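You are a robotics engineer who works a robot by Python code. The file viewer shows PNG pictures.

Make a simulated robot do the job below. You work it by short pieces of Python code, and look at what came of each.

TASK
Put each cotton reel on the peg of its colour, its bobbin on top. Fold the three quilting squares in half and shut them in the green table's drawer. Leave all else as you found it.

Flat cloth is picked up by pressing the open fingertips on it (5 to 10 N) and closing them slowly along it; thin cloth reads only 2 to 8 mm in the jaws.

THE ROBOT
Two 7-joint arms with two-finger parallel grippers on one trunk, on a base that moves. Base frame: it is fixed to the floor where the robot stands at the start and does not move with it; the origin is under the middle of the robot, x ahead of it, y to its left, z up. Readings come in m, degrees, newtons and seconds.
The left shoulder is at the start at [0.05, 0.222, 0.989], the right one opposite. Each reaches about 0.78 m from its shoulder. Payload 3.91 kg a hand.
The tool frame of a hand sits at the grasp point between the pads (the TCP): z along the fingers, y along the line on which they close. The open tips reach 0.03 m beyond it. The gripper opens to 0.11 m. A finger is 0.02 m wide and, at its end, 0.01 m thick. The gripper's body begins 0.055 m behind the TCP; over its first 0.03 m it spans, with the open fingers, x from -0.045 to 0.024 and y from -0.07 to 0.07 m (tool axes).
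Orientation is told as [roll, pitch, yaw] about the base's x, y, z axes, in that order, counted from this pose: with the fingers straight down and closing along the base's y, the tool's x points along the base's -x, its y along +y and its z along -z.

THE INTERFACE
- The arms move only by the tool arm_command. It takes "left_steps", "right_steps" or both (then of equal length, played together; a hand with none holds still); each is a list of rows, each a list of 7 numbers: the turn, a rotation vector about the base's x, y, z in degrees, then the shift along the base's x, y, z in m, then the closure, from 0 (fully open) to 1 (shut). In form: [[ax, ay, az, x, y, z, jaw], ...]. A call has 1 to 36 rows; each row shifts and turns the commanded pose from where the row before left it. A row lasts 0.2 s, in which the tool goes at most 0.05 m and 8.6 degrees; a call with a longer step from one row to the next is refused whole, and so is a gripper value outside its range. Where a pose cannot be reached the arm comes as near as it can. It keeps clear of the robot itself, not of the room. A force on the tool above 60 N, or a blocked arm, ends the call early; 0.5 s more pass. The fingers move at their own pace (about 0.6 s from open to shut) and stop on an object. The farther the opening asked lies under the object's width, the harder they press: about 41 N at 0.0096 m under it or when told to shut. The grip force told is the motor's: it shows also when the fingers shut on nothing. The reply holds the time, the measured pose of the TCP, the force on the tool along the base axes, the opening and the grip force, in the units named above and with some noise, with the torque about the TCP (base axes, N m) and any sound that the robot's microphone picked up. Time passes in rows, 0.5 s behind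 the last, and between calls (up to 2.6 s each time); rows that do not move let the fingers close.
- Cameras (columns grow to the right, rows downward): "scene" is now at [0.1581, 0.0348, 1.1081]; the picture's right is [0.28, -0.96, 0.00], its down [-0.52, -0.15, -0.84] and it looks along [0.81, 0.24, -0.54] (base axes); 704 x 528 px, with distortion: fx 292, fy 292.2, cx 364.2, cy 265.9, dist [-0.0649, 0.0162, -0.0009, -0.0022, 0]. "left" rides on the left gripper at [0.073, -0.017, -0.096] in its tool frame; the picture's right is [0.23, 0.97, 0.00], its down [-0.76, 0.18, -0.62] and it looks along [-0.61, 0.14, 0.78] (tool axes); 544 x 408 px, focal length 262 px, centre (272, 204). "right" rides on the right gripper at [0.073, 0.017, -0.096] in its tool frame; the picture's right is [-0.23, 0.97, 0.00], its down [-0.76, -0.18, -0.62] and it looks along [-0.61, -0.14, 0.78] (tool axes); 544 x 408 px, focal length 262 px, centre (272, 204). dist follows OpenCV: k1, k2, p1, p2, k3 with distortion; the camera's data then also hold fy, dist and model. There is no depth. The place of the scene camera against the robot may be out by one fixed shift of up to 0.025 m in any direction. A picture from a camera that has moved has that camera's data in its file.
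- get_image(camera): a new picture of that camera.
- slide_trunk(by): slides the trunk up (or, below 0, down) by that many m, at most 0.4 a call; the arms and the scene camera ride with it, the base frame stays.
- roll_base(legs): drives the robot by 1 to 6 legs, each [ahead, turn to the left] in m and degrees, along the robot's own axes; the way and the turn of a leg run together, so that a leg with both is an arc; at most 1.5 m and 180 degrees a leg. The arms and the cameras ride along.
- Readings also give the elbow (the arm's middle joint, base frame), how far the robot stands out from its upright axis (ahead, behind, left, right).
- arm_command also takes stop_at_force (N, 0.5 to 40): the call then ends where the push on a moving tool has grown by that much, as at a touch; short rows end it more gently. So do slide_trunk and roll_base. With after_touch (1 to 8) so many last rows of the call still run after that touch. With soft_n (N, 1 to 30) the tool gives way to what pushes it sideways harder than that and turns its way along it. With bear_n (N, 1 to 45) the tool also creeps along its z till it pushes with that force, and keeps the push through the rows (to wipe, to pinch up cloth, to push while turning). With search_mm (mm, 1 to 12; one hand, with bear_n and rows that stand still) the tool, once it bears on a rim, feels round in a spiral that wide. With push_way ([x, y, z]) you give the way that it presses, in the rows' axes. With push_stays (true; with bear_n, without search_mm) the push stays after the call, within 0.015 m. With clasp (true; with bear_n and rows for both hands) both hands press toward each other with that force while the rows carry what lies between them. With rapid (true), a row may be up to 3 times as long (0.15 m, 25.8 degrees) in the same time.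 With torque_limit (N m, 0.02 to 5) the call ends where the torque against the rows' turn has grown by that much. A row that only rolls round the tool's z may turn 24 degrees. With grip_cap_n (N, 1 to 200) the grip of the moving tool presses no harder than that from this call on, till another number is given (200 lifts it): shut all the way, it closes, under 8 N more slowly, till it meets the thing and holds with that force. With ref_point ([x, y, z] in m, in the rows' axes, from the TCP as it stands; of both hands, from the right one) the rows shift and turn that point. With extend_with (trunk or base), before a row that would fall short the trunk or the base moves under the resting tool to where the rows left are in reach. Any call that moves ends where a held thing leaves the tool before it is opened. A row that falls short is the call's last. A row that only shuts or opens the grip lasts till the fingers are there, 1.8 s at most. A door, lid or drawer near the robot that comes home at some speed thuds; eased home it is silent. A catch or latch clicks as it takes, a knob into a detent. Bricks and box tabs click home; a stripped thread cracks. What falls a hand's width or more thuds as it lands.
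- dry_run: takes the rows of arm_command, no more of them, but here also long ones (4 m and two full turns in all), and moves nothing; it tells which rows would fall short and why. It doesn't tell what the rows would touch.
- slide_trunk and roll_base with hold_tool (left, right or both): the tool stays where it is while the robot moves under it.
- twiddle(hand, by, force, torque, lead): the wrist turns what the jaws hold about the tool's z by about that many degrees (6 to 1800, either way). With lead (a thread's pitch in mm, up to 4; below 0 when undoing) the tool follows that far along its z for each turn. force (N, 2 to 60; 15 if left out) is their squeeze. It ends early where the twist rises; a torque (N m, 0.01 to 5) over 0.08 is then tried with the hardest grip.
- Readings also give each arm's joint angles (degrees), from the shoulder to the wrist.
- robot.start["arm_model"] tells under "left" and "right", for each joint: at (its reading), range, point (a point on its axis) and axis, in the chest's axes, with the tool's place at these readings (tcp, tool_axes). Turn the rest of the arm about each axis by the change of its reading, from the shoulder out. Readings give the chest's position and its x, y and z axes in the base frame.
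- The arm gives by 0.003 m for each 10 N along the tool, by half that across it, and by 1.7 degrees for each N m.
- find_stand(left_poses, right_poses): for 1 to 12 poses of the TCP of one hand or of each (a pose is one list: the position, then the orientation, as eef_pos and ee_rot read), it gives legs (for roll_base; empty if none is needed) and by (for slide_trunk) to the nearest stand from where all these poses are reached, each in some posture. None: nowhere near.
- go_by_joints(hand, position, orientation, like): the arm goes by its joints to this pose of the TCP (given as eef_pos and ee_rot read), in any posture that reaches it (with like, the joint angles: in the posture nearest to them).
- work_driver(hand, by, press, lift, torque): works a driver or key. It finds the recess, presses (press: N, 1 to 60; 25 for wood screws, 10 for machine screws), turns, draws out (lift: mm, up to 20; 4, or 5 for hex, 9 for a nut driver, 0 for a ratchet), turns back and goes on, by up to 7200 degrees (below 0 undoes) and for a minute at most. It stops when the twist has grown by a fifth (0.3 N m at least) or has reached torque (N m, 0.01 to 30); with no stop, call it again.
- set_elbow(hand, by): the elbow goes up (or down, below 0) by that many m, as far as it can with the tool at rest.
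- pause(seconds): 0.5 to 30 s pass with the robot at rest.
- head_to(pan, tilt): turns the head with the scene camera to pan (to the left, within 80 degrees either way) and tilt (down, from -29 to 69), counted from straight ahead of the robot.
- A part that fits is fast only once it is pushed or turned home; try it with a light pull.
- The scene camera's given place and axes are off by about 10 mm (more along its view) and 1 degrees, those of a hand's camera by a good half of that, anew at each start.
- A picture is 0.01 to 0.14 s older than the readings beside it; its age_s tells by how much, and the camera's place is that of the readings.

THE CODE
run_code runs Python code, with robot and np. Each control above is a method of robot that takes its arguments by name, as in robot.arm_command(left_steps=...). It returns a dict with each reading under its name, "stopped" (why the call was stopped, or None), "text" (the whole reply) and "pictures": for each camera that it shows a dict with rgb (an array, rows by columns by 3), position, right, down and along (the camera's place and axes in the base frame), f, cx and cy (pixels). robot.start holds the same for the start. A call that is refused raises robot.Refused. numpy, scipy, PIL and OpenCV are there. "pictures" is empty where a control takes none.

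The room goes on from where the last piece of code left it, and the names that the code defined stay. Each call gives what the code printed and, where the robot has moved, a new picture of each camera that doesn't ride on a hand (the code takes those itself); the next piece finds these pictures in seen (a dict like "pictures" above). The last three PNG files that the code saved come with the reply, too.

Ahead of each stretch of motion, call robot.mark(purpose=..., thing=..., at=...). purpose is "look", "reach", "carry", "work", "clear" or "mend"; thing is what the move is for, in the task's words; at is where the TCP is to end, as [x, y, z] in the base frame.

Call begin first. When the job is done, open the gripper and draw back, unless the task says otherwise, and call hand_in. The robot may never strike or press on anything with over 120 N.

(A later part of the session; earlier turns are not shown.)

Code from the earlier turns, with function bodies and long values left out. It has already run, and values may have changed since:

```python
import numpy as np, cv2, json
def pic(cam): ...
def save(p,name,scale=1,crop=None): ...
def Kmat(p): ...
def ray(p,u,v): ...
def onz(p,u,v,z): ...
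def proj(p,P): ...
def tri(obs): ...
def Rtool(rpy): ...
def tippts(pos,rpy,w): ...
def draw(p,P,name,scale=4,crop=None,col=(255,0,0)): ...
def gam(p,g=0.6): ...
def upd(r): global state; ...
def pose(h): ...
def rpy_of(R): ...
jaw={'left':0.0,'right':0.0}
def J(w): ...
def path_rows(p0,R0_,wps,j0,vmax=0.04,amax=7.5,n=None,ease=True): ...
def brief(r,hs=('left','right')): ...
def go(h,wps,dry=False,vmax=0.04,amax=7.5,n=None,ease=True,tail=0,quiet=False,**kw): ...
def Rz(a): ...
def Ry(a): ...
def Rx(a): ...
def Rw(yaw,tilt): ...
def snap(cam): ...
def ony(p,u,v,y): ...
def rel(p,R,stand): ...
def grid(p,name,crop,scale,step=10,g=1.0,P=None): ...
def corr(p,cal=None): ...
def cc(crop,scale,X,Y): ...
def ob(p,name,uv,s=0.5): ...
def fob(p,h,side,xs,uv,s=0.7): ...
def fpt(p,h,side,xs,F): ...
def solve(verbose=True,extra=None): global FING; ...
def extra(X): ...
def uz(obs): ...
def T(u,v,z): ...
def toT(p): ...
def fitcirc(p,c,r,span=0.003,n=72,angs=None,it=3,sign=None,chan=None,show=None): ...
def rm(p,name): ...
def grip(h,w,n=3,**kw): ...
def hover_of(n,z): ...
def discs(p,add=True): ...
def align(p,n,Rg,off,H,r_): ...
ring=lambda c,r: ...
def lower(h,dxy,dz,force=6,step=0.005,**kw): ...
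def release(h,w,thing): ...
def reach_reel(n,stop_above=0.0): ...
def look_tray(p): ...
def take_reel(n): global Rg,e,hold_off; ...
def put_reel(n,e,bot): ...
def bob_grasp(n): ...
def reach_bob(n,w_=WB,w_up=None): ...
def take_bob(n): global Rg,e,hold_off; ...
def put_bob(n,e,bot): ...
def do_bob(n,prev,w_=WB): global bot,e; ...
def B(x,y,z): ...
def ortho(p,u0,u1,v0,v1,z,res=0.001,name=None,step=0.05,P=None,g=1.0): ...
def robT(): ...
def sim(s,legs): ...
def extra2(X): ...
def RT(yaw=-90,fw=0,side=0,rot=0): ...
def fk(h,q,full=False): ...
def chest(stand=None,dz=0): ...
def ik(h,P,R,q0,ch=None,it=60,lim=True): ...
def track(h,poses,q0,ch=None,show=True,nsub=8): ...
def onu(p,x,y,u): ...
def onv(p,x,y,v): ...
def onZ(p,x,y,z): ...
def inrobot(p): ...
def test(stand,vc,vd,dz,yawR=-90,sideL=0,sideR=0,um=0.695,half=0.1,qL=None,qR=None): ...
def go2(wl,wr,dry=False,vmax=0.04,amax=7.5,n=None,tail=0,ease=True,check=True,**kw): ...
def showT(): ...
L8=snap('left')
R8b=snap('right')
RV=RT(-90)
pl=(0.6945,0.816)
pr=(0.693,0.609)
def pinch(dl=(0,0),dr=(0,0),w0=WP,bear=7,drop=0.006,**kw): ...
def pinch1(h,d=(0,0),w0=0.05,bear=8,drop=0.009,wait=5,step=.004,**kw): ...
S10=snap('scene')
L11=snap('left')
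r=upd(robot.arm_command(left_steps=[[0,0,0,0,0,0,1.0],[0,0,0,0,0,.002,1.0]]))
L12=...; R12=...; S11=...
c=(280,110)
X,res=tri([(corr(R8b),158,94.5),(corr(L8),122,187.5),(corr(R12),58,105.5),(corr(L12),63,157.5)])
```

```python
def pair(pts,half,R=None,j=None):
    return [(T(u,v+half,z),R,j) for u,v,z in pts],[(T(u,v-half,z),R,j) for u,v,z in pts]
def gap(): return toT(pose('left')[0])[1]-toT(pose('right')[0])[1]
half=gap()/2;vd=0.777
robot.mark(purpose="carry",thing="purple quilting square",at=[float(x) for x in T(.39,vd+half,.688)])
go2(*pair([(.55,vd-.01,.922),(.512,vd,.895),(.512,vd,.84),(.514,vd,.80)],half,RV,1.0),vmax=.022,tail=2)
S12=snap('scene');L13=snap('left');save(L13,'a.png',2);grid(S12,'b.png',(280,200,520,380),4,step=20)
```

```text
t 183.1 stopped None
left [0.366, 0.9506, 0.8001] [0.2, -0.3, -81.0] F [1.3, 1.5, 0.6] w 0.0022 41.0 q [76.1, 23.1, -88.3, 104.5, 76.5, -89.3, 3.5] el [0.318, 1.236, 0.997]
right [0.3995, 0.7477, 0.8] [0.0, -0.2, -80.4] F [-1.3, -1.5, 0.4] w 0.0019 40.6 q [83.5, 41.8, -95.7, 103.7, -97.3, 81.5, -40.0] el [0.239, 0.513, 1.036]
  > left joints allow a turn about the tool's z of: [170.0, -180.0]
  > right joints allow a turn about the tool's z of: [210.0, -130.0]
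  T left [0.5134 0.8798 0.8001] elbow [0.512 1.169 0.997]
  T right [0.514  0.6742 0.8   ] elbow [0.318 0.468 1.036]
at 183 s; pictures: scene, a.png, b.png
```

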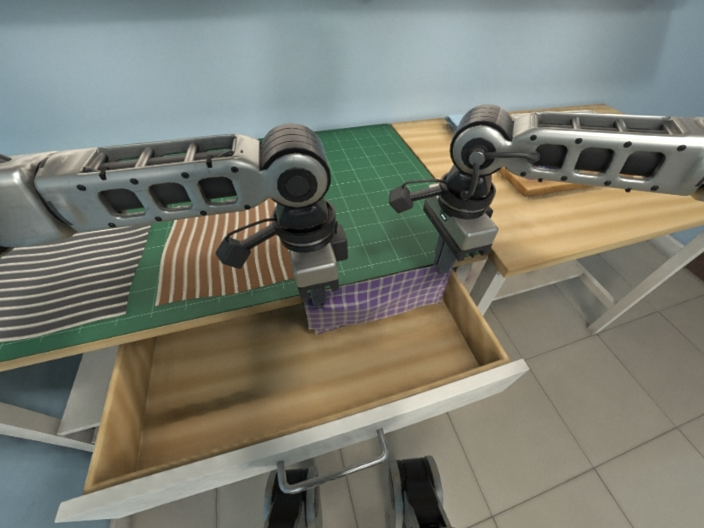

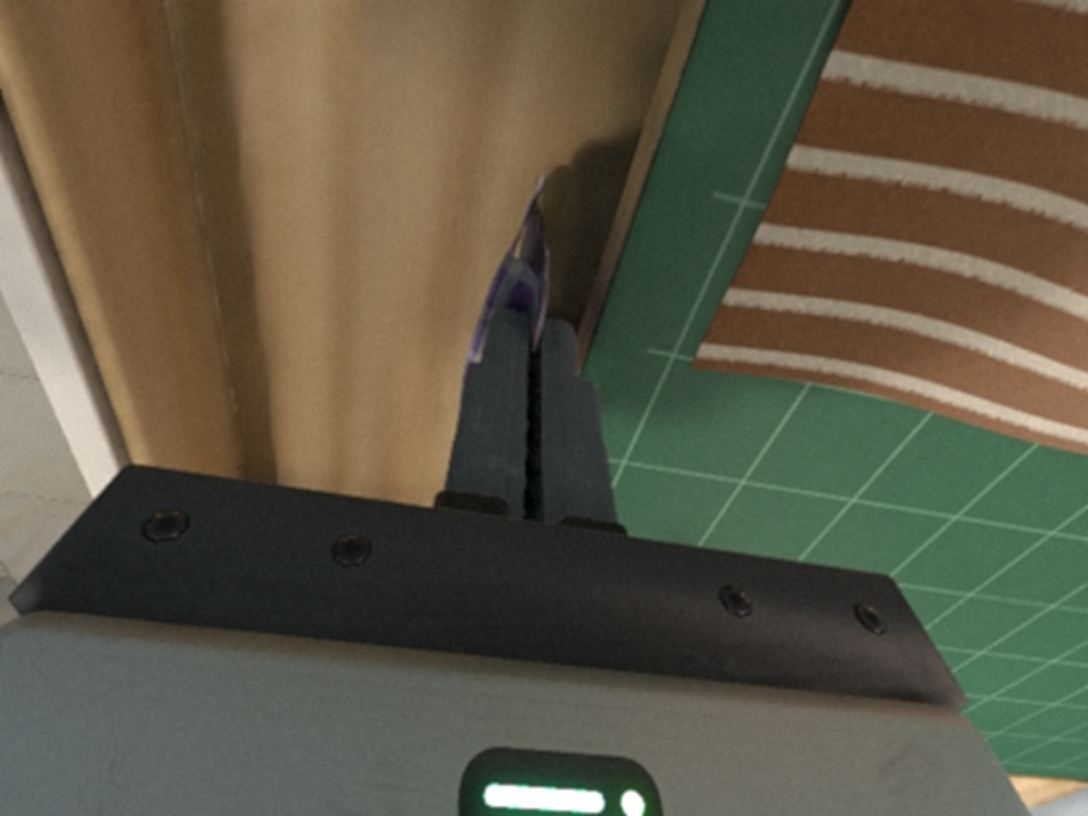

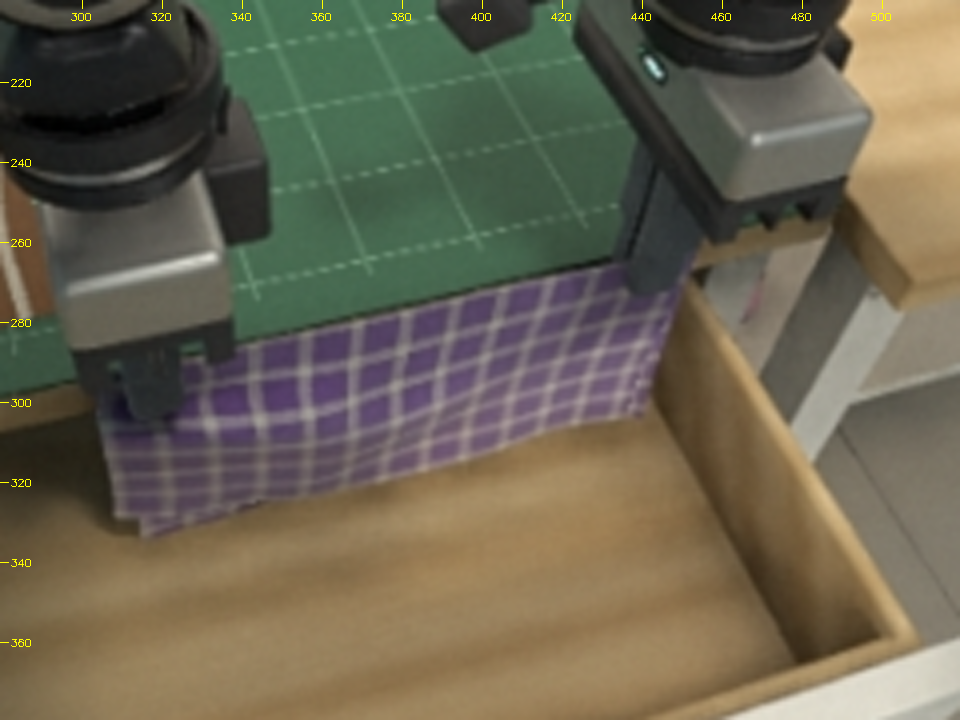

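```python
def lay(vd,half,dz=0.0,uend=.391):
    pts=[(.512,vd,.787+dz),(.49,vd,.775+dz),(.462,vd,.756+dz),(.425,vd,.722+dz),(uend+.009,vd,.697+dz),(uend,vd,.689+dz)]
    return go2(*pair(pts,half,RV,1.0),vmax=.012,tail=1)
r=lay(vd,half)
S13=snap('scene');L14=snap('left');R14=snap('right');save(L14,'a.png',2);grid(S13,'b.png',(260,220,560,450),4,step=20);save(R14,'c.png',2)
```

```text
t 187.4 stopped None
left [0.2453, 0.9304, 0.6889] [0.0, 0.0, -80.6] F [0.0, -0.1, 0.9] w 0.0022 40.4 q [61.6, 17.8, -101.8, 113.3, 56.7, -83.3, 22.9] el [0.296, 1.211, 0.923]
right [0.2777, 0.7271, 0.6886] [0.0, 0.4, -80.9] F [1.1, -0.6, 0.0] w 0.0019 41.0 q [67.7, 52.5, -105.4, 121.2, -120.1, 69.8, -26.3] el [0.183, 0.475, 0.985]
  > left joints allow a turn about the tool's z of: [210.0, -190.0]
  > right joints allow a turn about the tool's z of: [210.0, -160.0]
  T left [0.391  0.8792 0.6889] elbow [0.486 1.148 0.923]
  T right [0.3904 0.6733 0.6886] elbow [0.257 0.44  0.985]
at 187 s; pictures: scene, a.png, b.png, c.png
```

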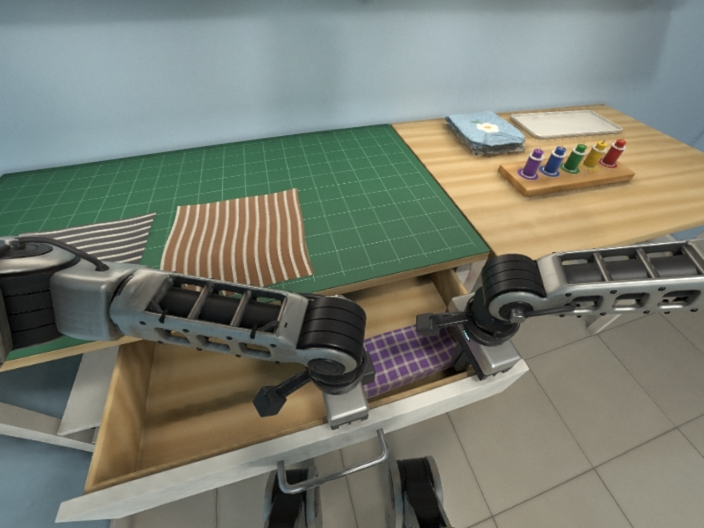

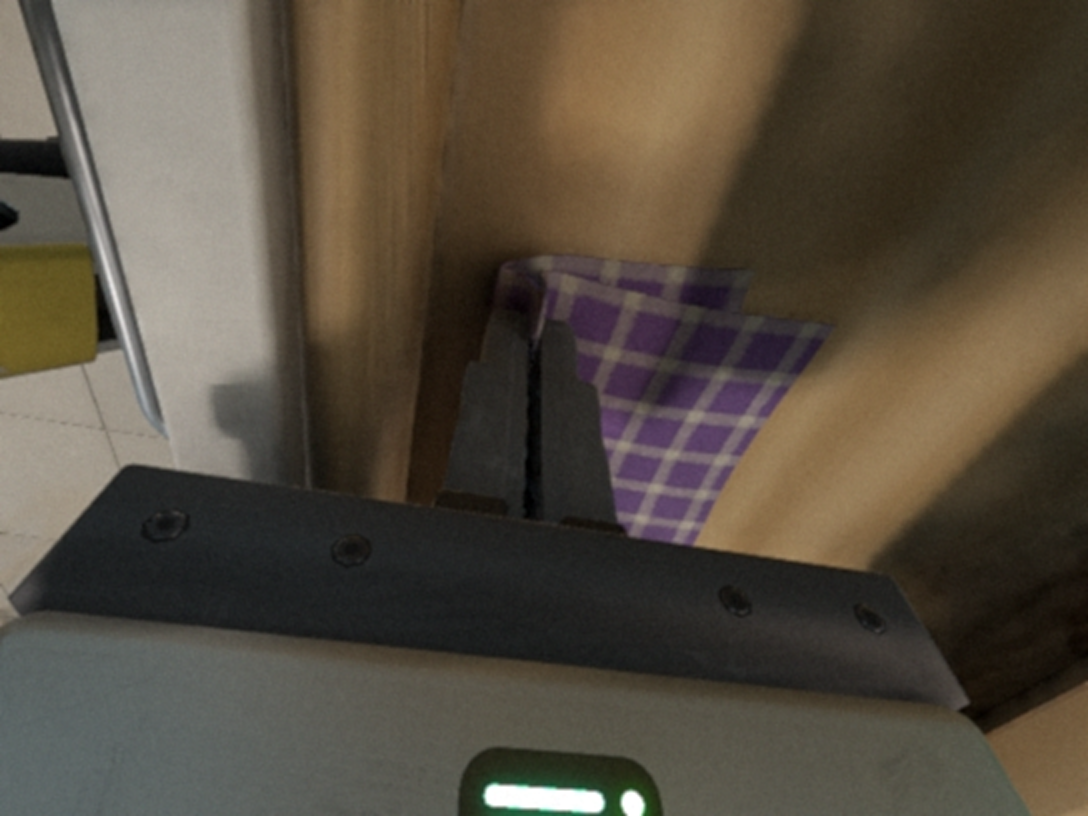

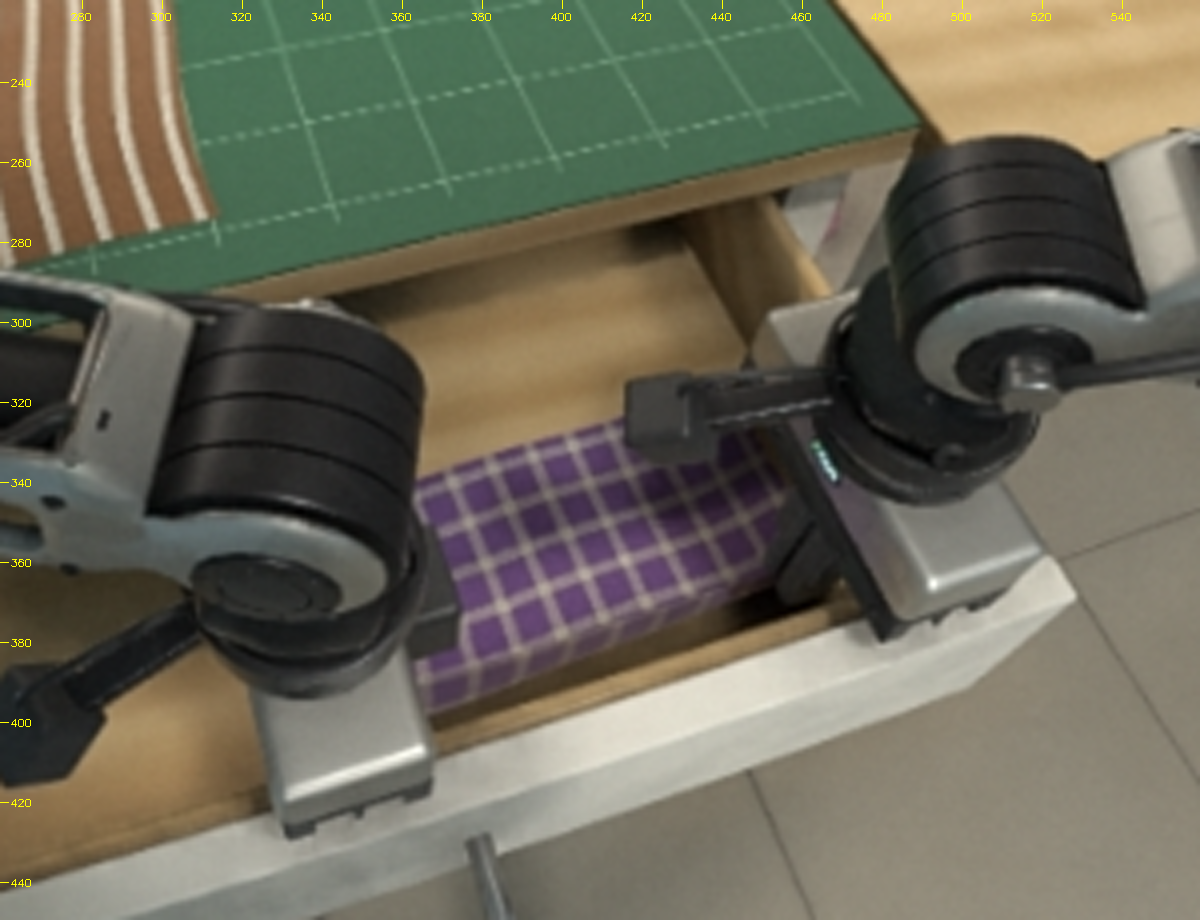

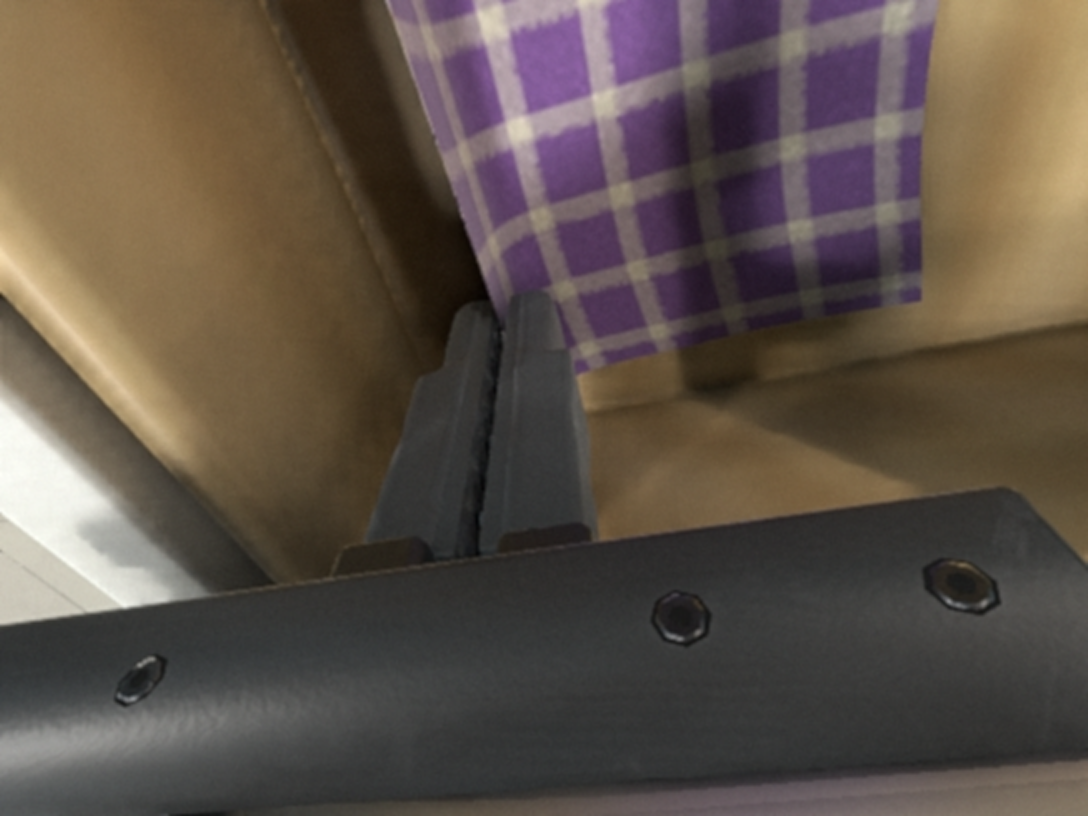

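```python
def let_go(thing,vd,half,w=0.02,uend=.391):
    robot.mark(purpose="clear",thing=thing,at=[float(x) for x in T(uend+.02,vd+half,.80)])
    j=J(w);r=upd(robot.arm_command(left_steps=[[0]*6+[j]]*2,right_steps=[[0]*6+[j]]*2));jaw['left']=jaw['right']=j
    z=pose('left')[0][2]
    return go2(*pair([(uend,vd,z+.012),(uend+.001,vd,z+.04),(uend+.02,vd,.80)],half,RV,j),vmax=.025)
let_go('purple quilting square',vd,half)
S14=snap('scene');L15=snap('left');R15=snap('right')
ortho(L15,0.33,0.56,0.68,0.95,0.653,name='a.png',res=.0005,g=.8);ortho(R15,0.33,0.56,0.6,0.8,0.653,name='b.png',res=.0005,g=.8);grid(S14,'c.png',(260,220,560,450),4,step=20)
```

```text
t 189.7 stopped None
left [0.2652, 0.9348, 0.7999] [0.0, 0.0, -80.6] F [-0.6, 1.6, -1.4] w 0.0202 0.1 q [71.9, 19.6, -89.5, 121.2, 72.5, -94.0, 23.5] el [0.317, 1.219, 0.976]
right [0.2982, 0.7316, 0.8006] [-0.1, 0.2, -80.9] F [-0.4, -2.7, -1.5] w 0.0198 0.1 q [81.5, 54.7, -97.0, 127.9, -102.4, 82.0, -27.8] el [0.189, 0.468, 1.034]
  > left joints allow a turn about the tool's z of: [200.0, -150.0]
  > right joints allow a turn about the tool's z of: [200.0, -140.0]
  T left [0.4113 0.8803 0.7999] elbow [0.508 1.153 0.976]
  T right [0.4114 0.6745 0.8006] elbow [0.261 0.432 1.034]
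at 190 s; pictures: scene, a.png, b.png, c.png
```

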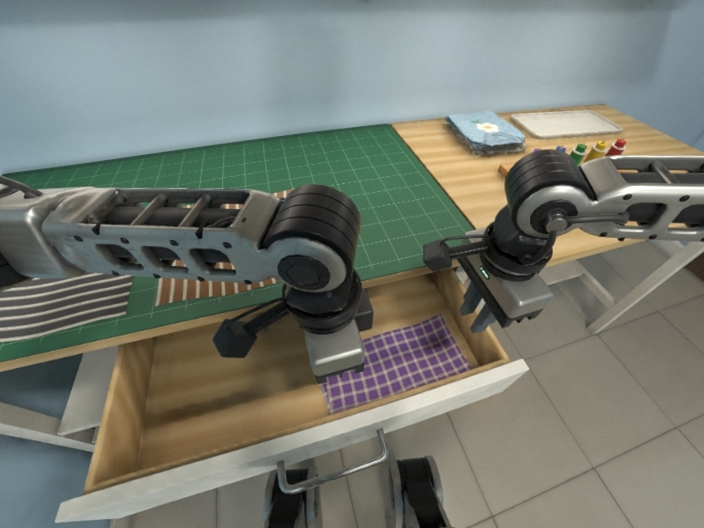

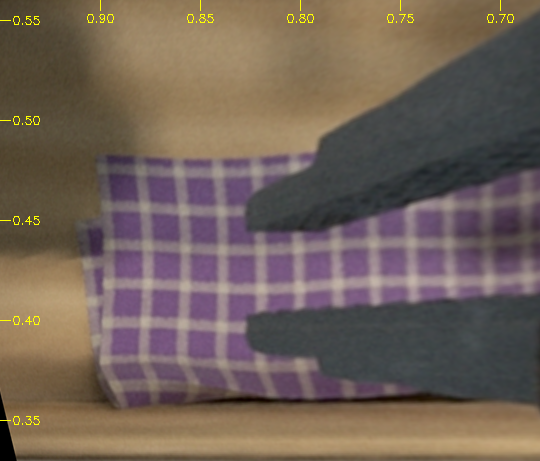

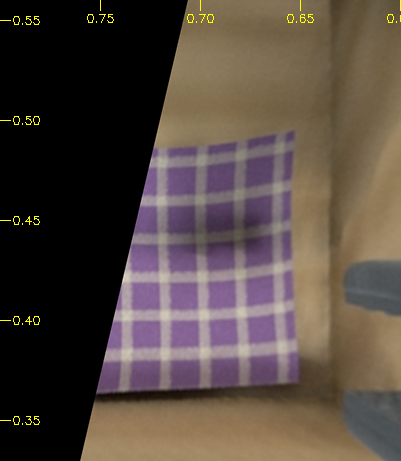

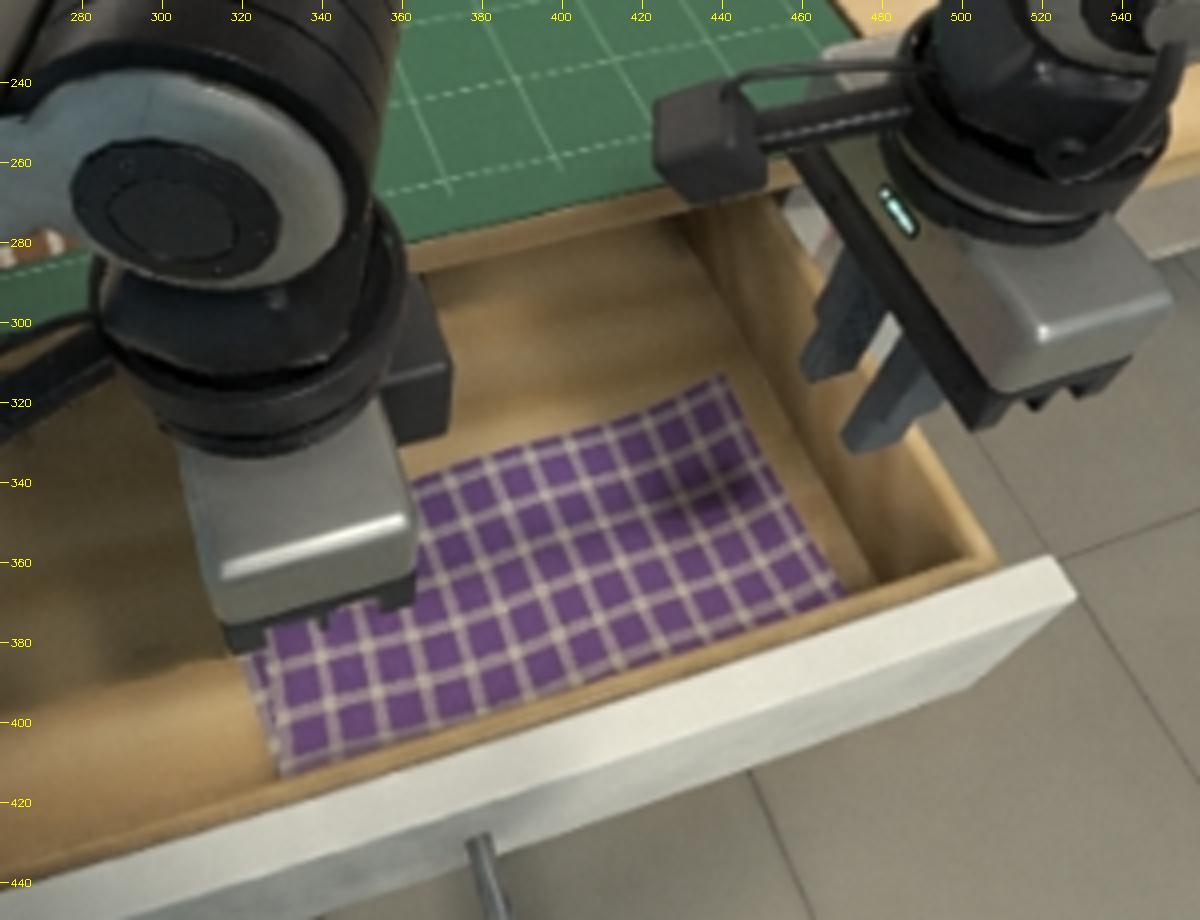

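```python
grid(L15,'a.png',(150,20,370,170),5,step=20,g=.7);grid(L14,'b.png',(220,100,440,220),5,step=20,g=.6)
print(proj(corr(L15),[T(.36,.89,.653),T(.36,.89,.673),T(.36,.89,.693)]))
```

```text
[[212.9814  81.3605]
 [208.7754  87.3876]
 [203.9151  94.3523]]
at 190 s; pictures: a.png, b.png
```

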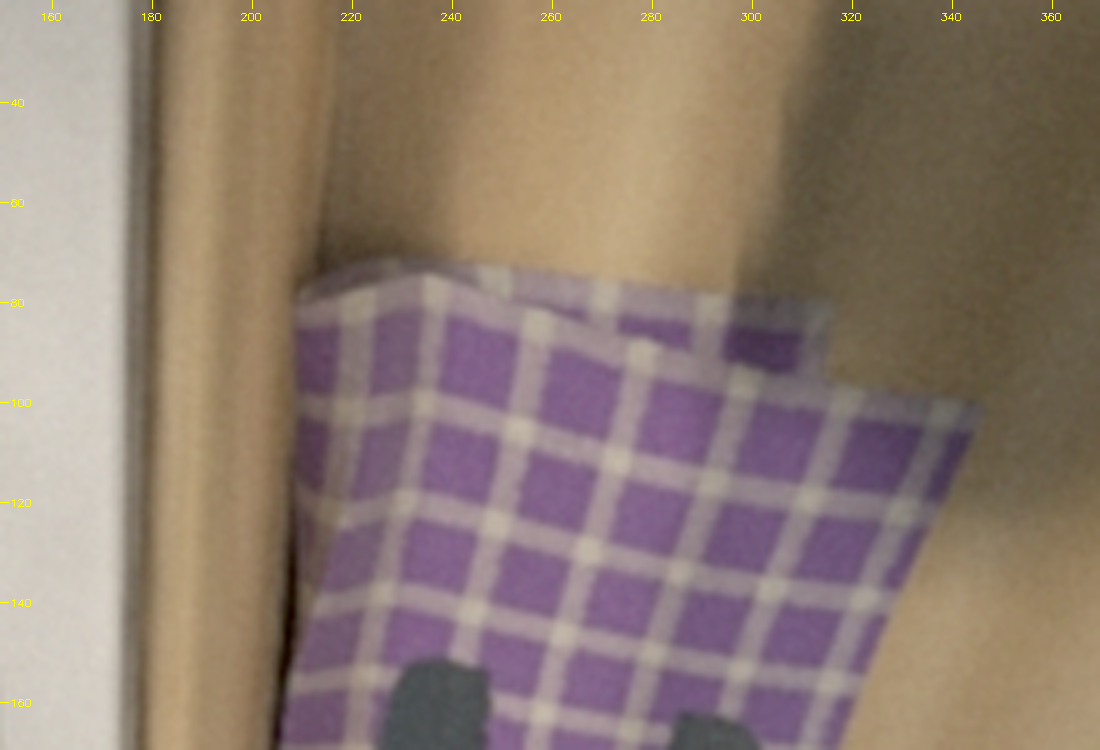

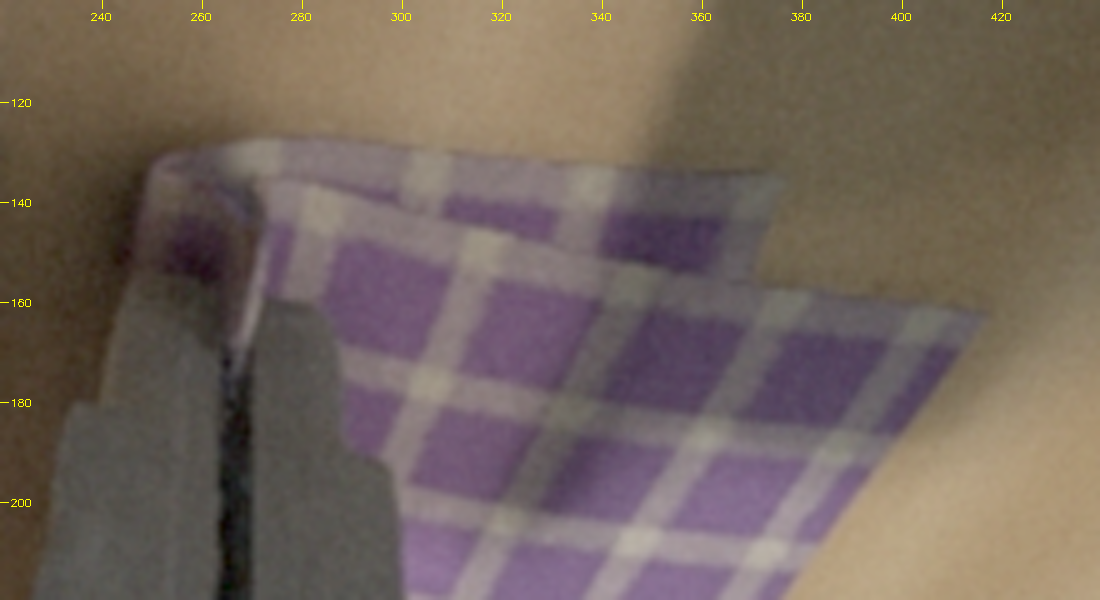

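```python
pl=(0.697,1.104);pr=(0.693,0.897);WP=0.055
robot.mark(purpose="reach",thing="brown quilting square",at=[float(x) for x in T(*pl,.791)])
r=upd(robot.roll_base(legs=[[0,14]]));brief(r,());print(robT());showT()
a=toT(pose('left')[0]);b=toT(pose('right')[0])
def hover_path(a,p,R):
    return [(T(a[0]+.35*(p[0]-a[0]),a[1]+.35*(p[1]-a[1]),.835),None,None),(T(p[0]-.025,p[1]-.01,.835),R,J(WP)),(T(*p,.818),None,None),(T(*p,.803),None,None)]
go2(hover_path(a,pl,RV),hover_path(b,pr,RV),tail=1)
L9=snap('left');R9b=snap('right');S8=snap('scene')
ortho(L9,0.53,0.87,0.98,1.22,0.7615,name='a.png',P=[pl,pr],res=.0005);ortho(R9b,0.53,0.87,0.82,1.0,0.7615,name='b.png',P=[pl,pr],res=.0005)
ortho(S8,0.3,0.6,0.6,1.0,0.653,name='c.png',res=.0005)
```

```text
t 191.1 stopped None
[0.1272 0.925  1.7594]
  T left [0.4137 0.9509 0.7999] elbow [0.441 1.238 0.976]
  T right [0.4639 0.7516 0.8002] elbow [0.378 0.48  1.034]
t 193.7 stopped None
left [0.5113, 1.2015, 0.8029] [-0.2, -0.1, -80.9] F [0.5, 1.1, 0.1] w 0.055 0.1 q [79.3, 21.3, -83.5, 57.0, 80.4, -86.8, -56.6] el [0.242, 1.303, 1.013]
right [0.5405, 0.9966, 0.8026] [-0.2, 0.0, -80.8] F [2.5, -2.6, 0.0] w 0.0554 0.0 q [82.6, 5.3, -91.2, 49.1, -94.2, 83.9, -44.1] el [0.361, 0.774, 1.025]
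  > left joints allow a turn about the tool's z of: [110.0, -230.0]
  > right joints allow a turn about the tool's z of: [210.0, -120.0]
  T left [0.6969 1.1042 0.8029] elbow [0.447 1.248 1.013]
  T right [0.693  0.8973 0.8026] elbow [0.48  0.706 1.025]
at 194 s; pictures: scene, a.png, b.png, c.png
```

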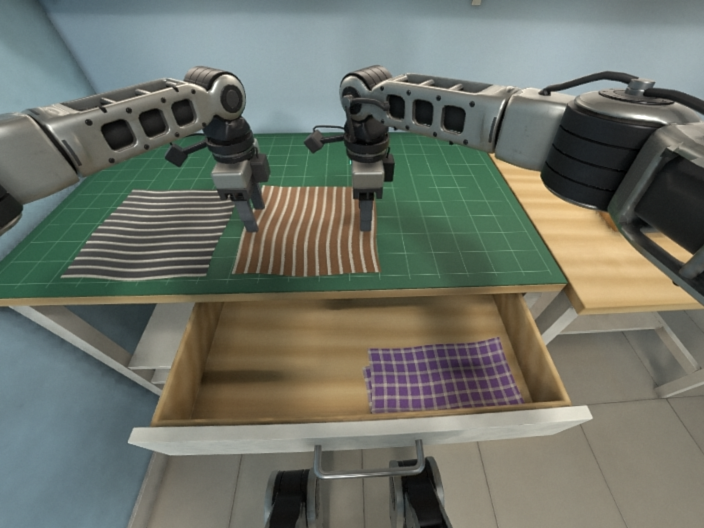

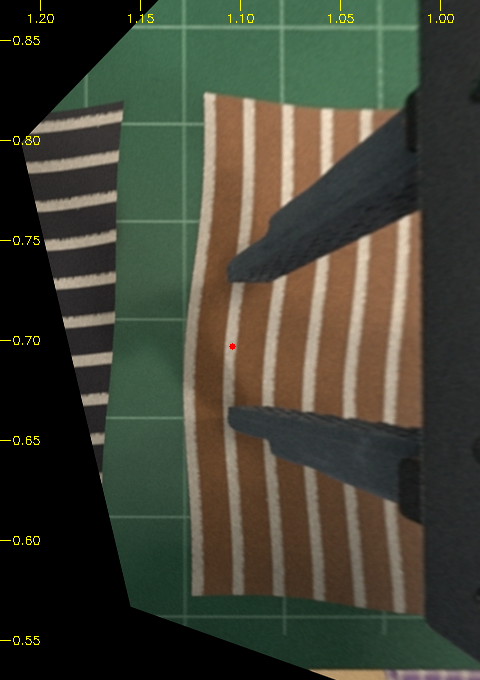

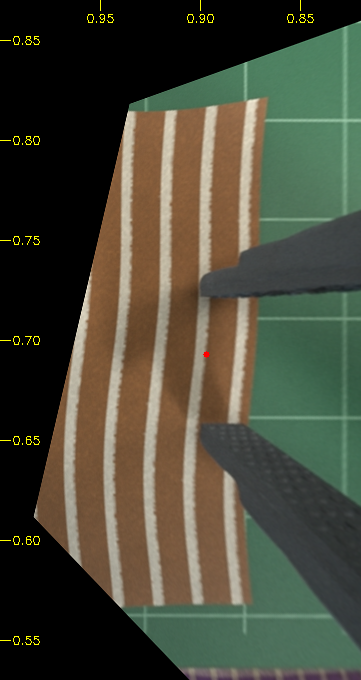

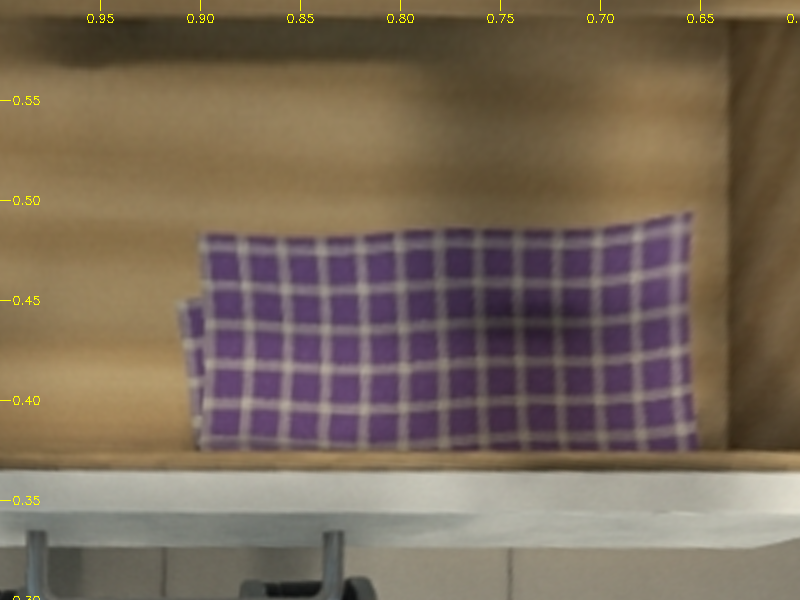

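```python
def pinch(dl=(0,0),dr=(0,0),w0=WP,bear=8,drop=0.007,step=.0033,**kw):
    def rows(d):
        s=T(d[0],d[1],-drop)
        R=[[0,0,0,*map(float,s),J(w0)]]+[[0]*6+[J(w0)]]*5
        for w in np.arange(w0-step,0.0125,-step): R.append([0]*6+[J(w)])
        return R+[[0]*6+[1.0]]*3
    r=upd(robot.arm_command(left_steps=rows(dl),right_steps=rows(dr),bear_n=bear,**kw));jaw['left']=jaw['right']=1.0;brief(r);showT();return r
robot.mark(purpose="work",thing="brown quilting square",at=[float(x) for x in T(*pl,.791)])
r=pinch(dl=(.002,0),dr=(.002,0),w0=WP)
L10=snap('left');R10b=snap('right');S9=snap('scene')
ortho(L10,0.53,0.87,0.98,1.2,0.7615,name='a.png',P=[pl,pr],res=.0005);ortho(R10b,0.53,0.87,0.82,1.0,0.7615,name='b.png',P=[pl,pr],res=.0005);grid(S9,'c.png',(220,170,400,290),6,step=20)
```

```text
t 200.5 stopped None
left [0.5132, 1.2012, 0.791] [0.1, 0.2, -81.0] F [-0.5, 0.7, 7.0] w 0.0019 37.1 q [78.0, 20.2, -83.4, 54.9, 79.3, -85.6, -57.5] el [0.243, 1.297, 1.006]
right [0.5411, 0.9971, 0.791] [0.1, 0.1, -80.8] F [-3.0, -1.2, 8.3] w 0.0019 41.4 q [81.4, 4.6, -91.6, 47.4, -94.7, 82.5, -45.0] el [0.359, 0.777, 1.019]
  > left joints allow a turn about the tool's z of: [110.0, -230.0]
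  > right joints allow a turn about the tool's z of: [220.0, -120.0]
  T left [0.6988 1.1036 0.791 ] elbow [0.447 1.241 1.006]
  T right [0.6936 0.8977 0.791 ] elbow [0.479 0.71  1.019]
at 201 s; pictures: scene, a.png, b.png, c.png
```

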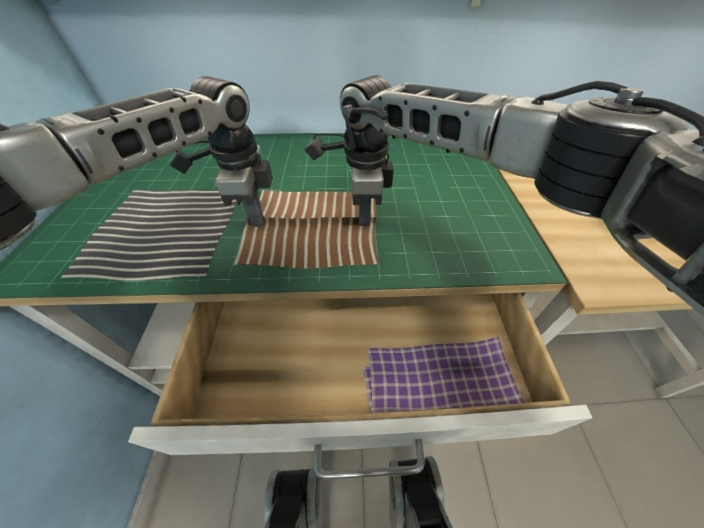

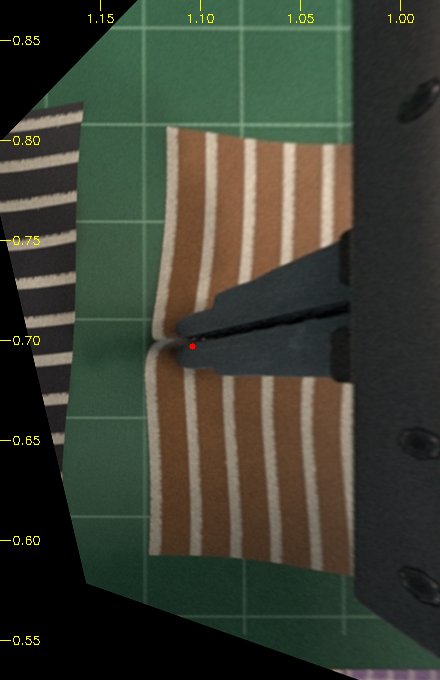

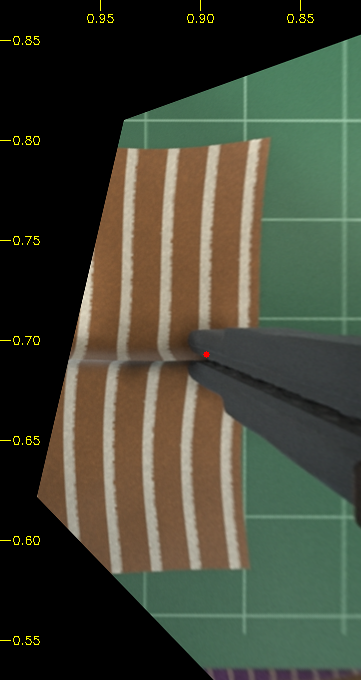

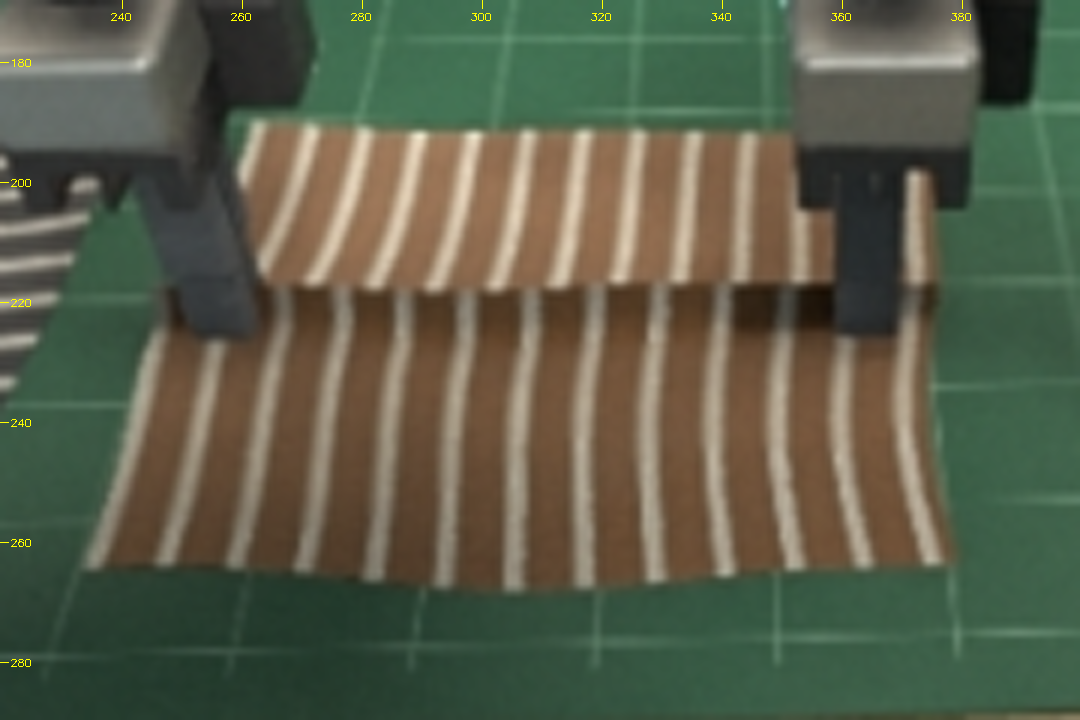

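```python
def lift_carry(thing,vd,via=None,dz=0.0):
    global half
    a=toT(pose('left')[0]);b=toT(pose('right')[0]);half=(a[1]-b[1])/2-0.0003;vc=(a[1]+b[1])/2
    robot.mark(purpose="work",thing=thing,at=[float(x) for x in T(.65,vc+half,.922)])
    wl,wr=pair([(.68,vc,.895),(.65,vc,.922)],half,None,1.0)
    go2([(T(a[0]-.002,a[1],.85),None,1.0)]+wl,[(T(b[0]-.002,b[1],.85),None,1.0)]+wr,vmax=.018)
    robot.mark(purpose="carry",thing=thing,at=[float(x) for x in T(.391,vd+half,.689)])
    go2(*pair((via or [])+[(.55,vd+.1*(vc-vd),.922),(.512,vd,.895),(.512,vd,.84),(.514,vd,.80+dz)],half,RV,1.0),vmax=.022,tail=2)
vd=1.045
lift_carry('brown quilting square',vd)
S12=snap('scene');L13=snap('left');grid(L13,'a.png',(150,40,400,240),4,g=.7,step=20);grid(S12,'b.png',(180,240,400,380),5,step=20);grid(snap('right'),'c.png',(130,0,400,240),3,g=.7,step=20)
```

```text
t 202.9 stopped None
left [0.4648, 1.194, 0.9172] [-0.2, 0.2, -81.0] F [-0.7, 2.2, -2.5] w 0.0019 37.0 q [87.8, 29.9, -78.2, 76.7, 85.6, -100.3, -45.7] el [0.222, 1.341, 1.059]
right [0.4993, 0.99, 0.917] [0.1, 0.1, -80.8] F [2.2, -2.7, -0.7] w 0.0019 41.1 q [93.0, 13.0, -86.5, 68.5, -88.8, 94.9, -32.6] el [0.367, 0.734, 1.081]
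  > left joints allow a turn about the tool's z of: [120.0, -220.0]
  > right joints allow a turn about the tool's z of: [200.0, -140.0]
  T left [0.6498 1.1043 0.9172] elbow [0.434 1.288 1.059]
  T right [0.6512 0.8974 0.917 ] elbow [0.48  0.666 1.081]
t 206.0 stopped None
left [0.3235, 1.2148, 0.7991] [0.0, -0.3, -80.5] F [0.8, 1.7, 0.2] w 0.0019 37.1 q [70.7, 53.7, -81.8, 114.2, 76.8, -87.6, -31.5] el [0.12, 1.42, 1.004]
right [0.3568, 1.012, 0.7992] [-0.1, 0.1, -80.7] F [1.7, -1.7, -0.7] w 0.0019 40.9 q [81.5, 14.7, -94.7, 98.2, -99.0, 84.4, -4.0] el [0.364, 0.725, 1.02]
  > left joints allow a turn about the tool's z of: [140.0, -200.0]
  > right joints allow a turn about the tool's z of: [190.0, -160.0]
  T left [0.5137 1.1474 0.7991] elbow [0.346 1.383 1.004]
  T right [0.5141 0.9419 0.7992] elbow [0.475 0.657 1.02 ]
at 207 s; pictures: scene, a.png, b.png, c.png
```

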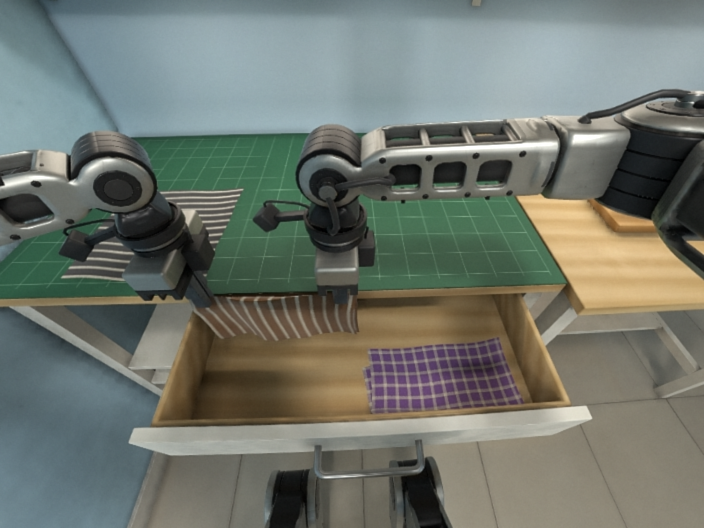

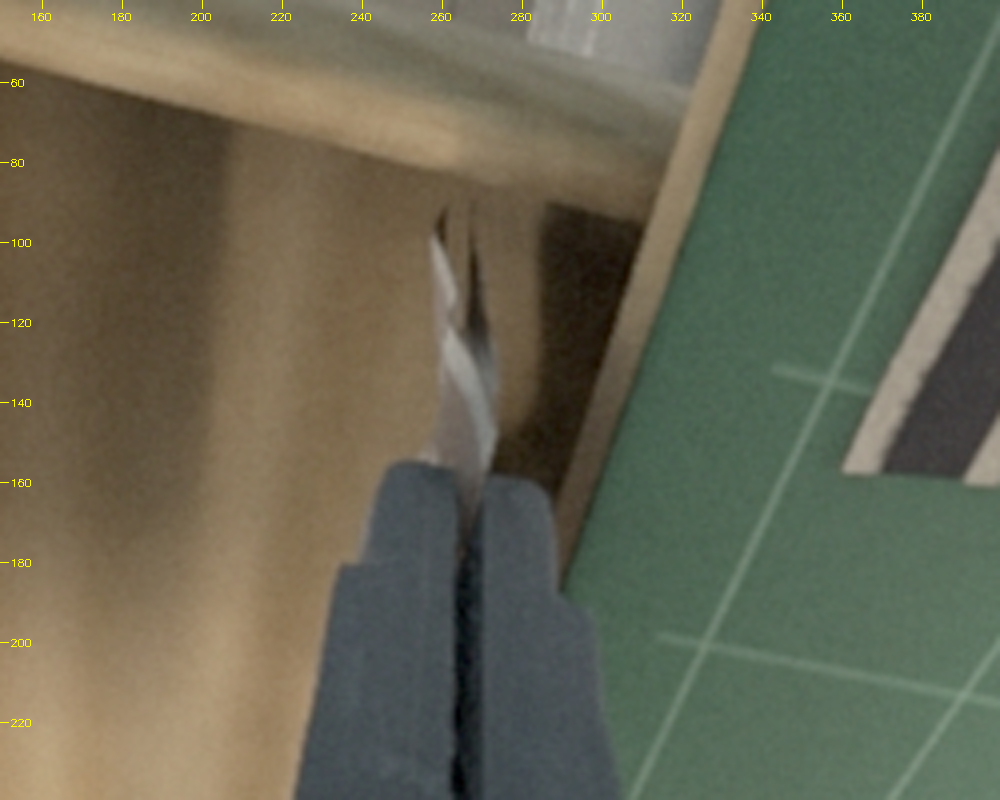

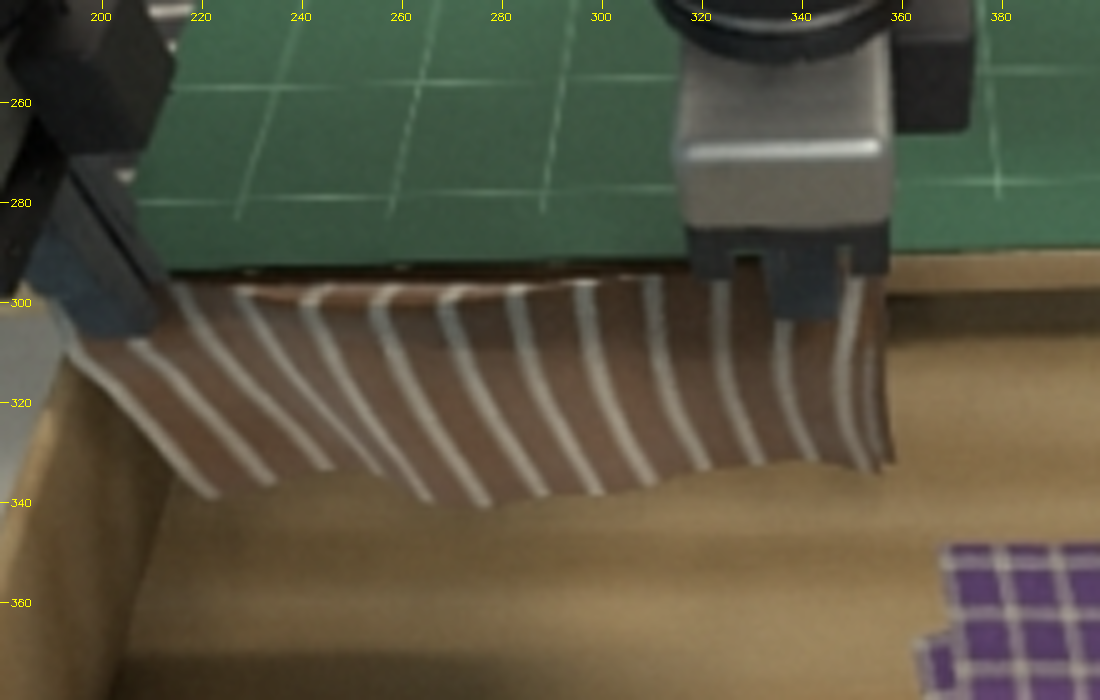

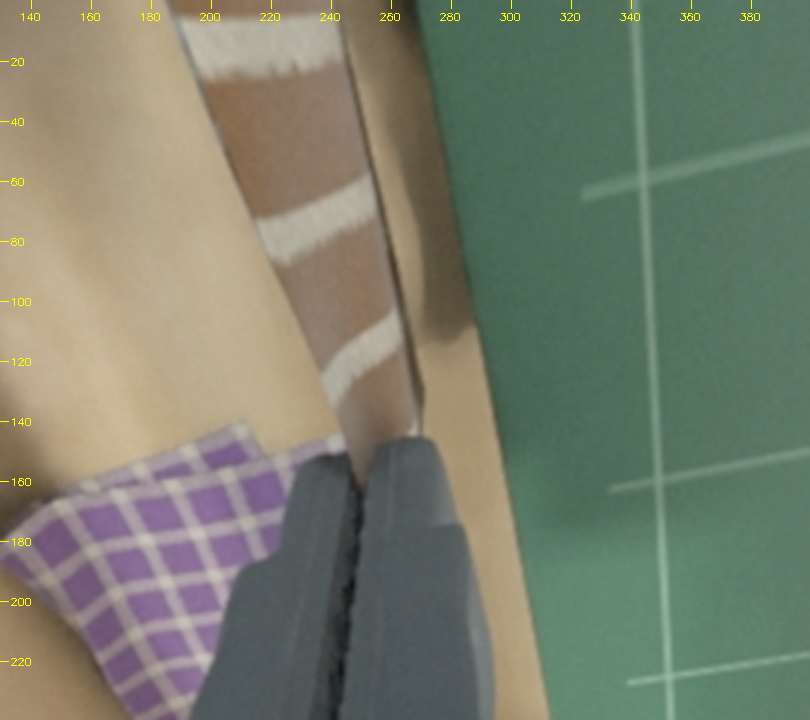

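```python
r=lay(vd,half,uend=.394)
L14=snap('left')
let_go('brown quilting square',vd,half,uend=.394)
S14=snap('scene');L15=snap('left');R15=snap('right')
ortho(L15,0.33,0.56,0.95,1.22,0.653,name='a.png',res=.0005,g=.8);ortho(R15,0.33,0.56,0.75,1.05,0.653,name='b.png',res=.0005,g=.8);ortho(S14,0.3,0.6,0.6,1.22,0.653,name='c.png',res=.0005)
```

```text
t 211.0 stopped None
left [0.2057, 1.1957, 0.6898] [0.2, 0.0, -80.8] F [0.5, 2.5, 1.3] w 0.0019 37.0 q [53.6, 60.9, -93.7, 128.6, 52.8, -74.6, -18.3] el [0.064, 1.432, 0.968]
right [0.238, 0.9934, 0.6893] [-0.2, 0.0, -80.8] F [-0.2, -0.8, -0.9] w 0.0019 41.4 q [67.8, 12.1, -107.6, 110.2, -118.5, 78.0, 16.2] el [0.343, 0.733, 0.948]
  > left joints allow a turn about the tool's z of: [170.0, -200.0]
  > right joints allow a turn about the tool's z of: [190.0, -200.0]
  T left [0.3943 1.1474 0.6898] elbow [0.292 1.403 0.968]
  T right [0.3939 0.9425 0.6893] elbow [0.456 0.669 0.948]
t 213.5 stopped None
left [0.2247, 1.1993, 0.7997] [0.2, 0.0, -80.8] F [-1.0, 2.0, -1.3] w 0.0198 0.0 q [68.0, 64.2, -84.9, 136.5, 72.6, -86.8, -19.4] el [0.07, 1.442, 1.012]
right [0.2585, 0.9968, 0.8002] [0.2, -0.2, -81.0] F [3.1, -1.3, -1.9] w 0.0198 0.0 q [79.5, 13.8, -96.1, 117.1, -103.2, 87.3, 16.1] el [0.362, 0.729, 1.01]
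  > left joints allow a turn about the tool's z of: [150.0, -190.0]
  > right joints allow a turn about the tool's z of: [160.0, -190.0]
  T left [0.4137 1.1479 0.7997] elbow [0.3   1.412 1.012]
  T right [0.4146 0.9426 0.8002] elbow [0.474 0.662 1.01 ]
at 213 s; pictures: scene, a.png, b.png, c.png
```

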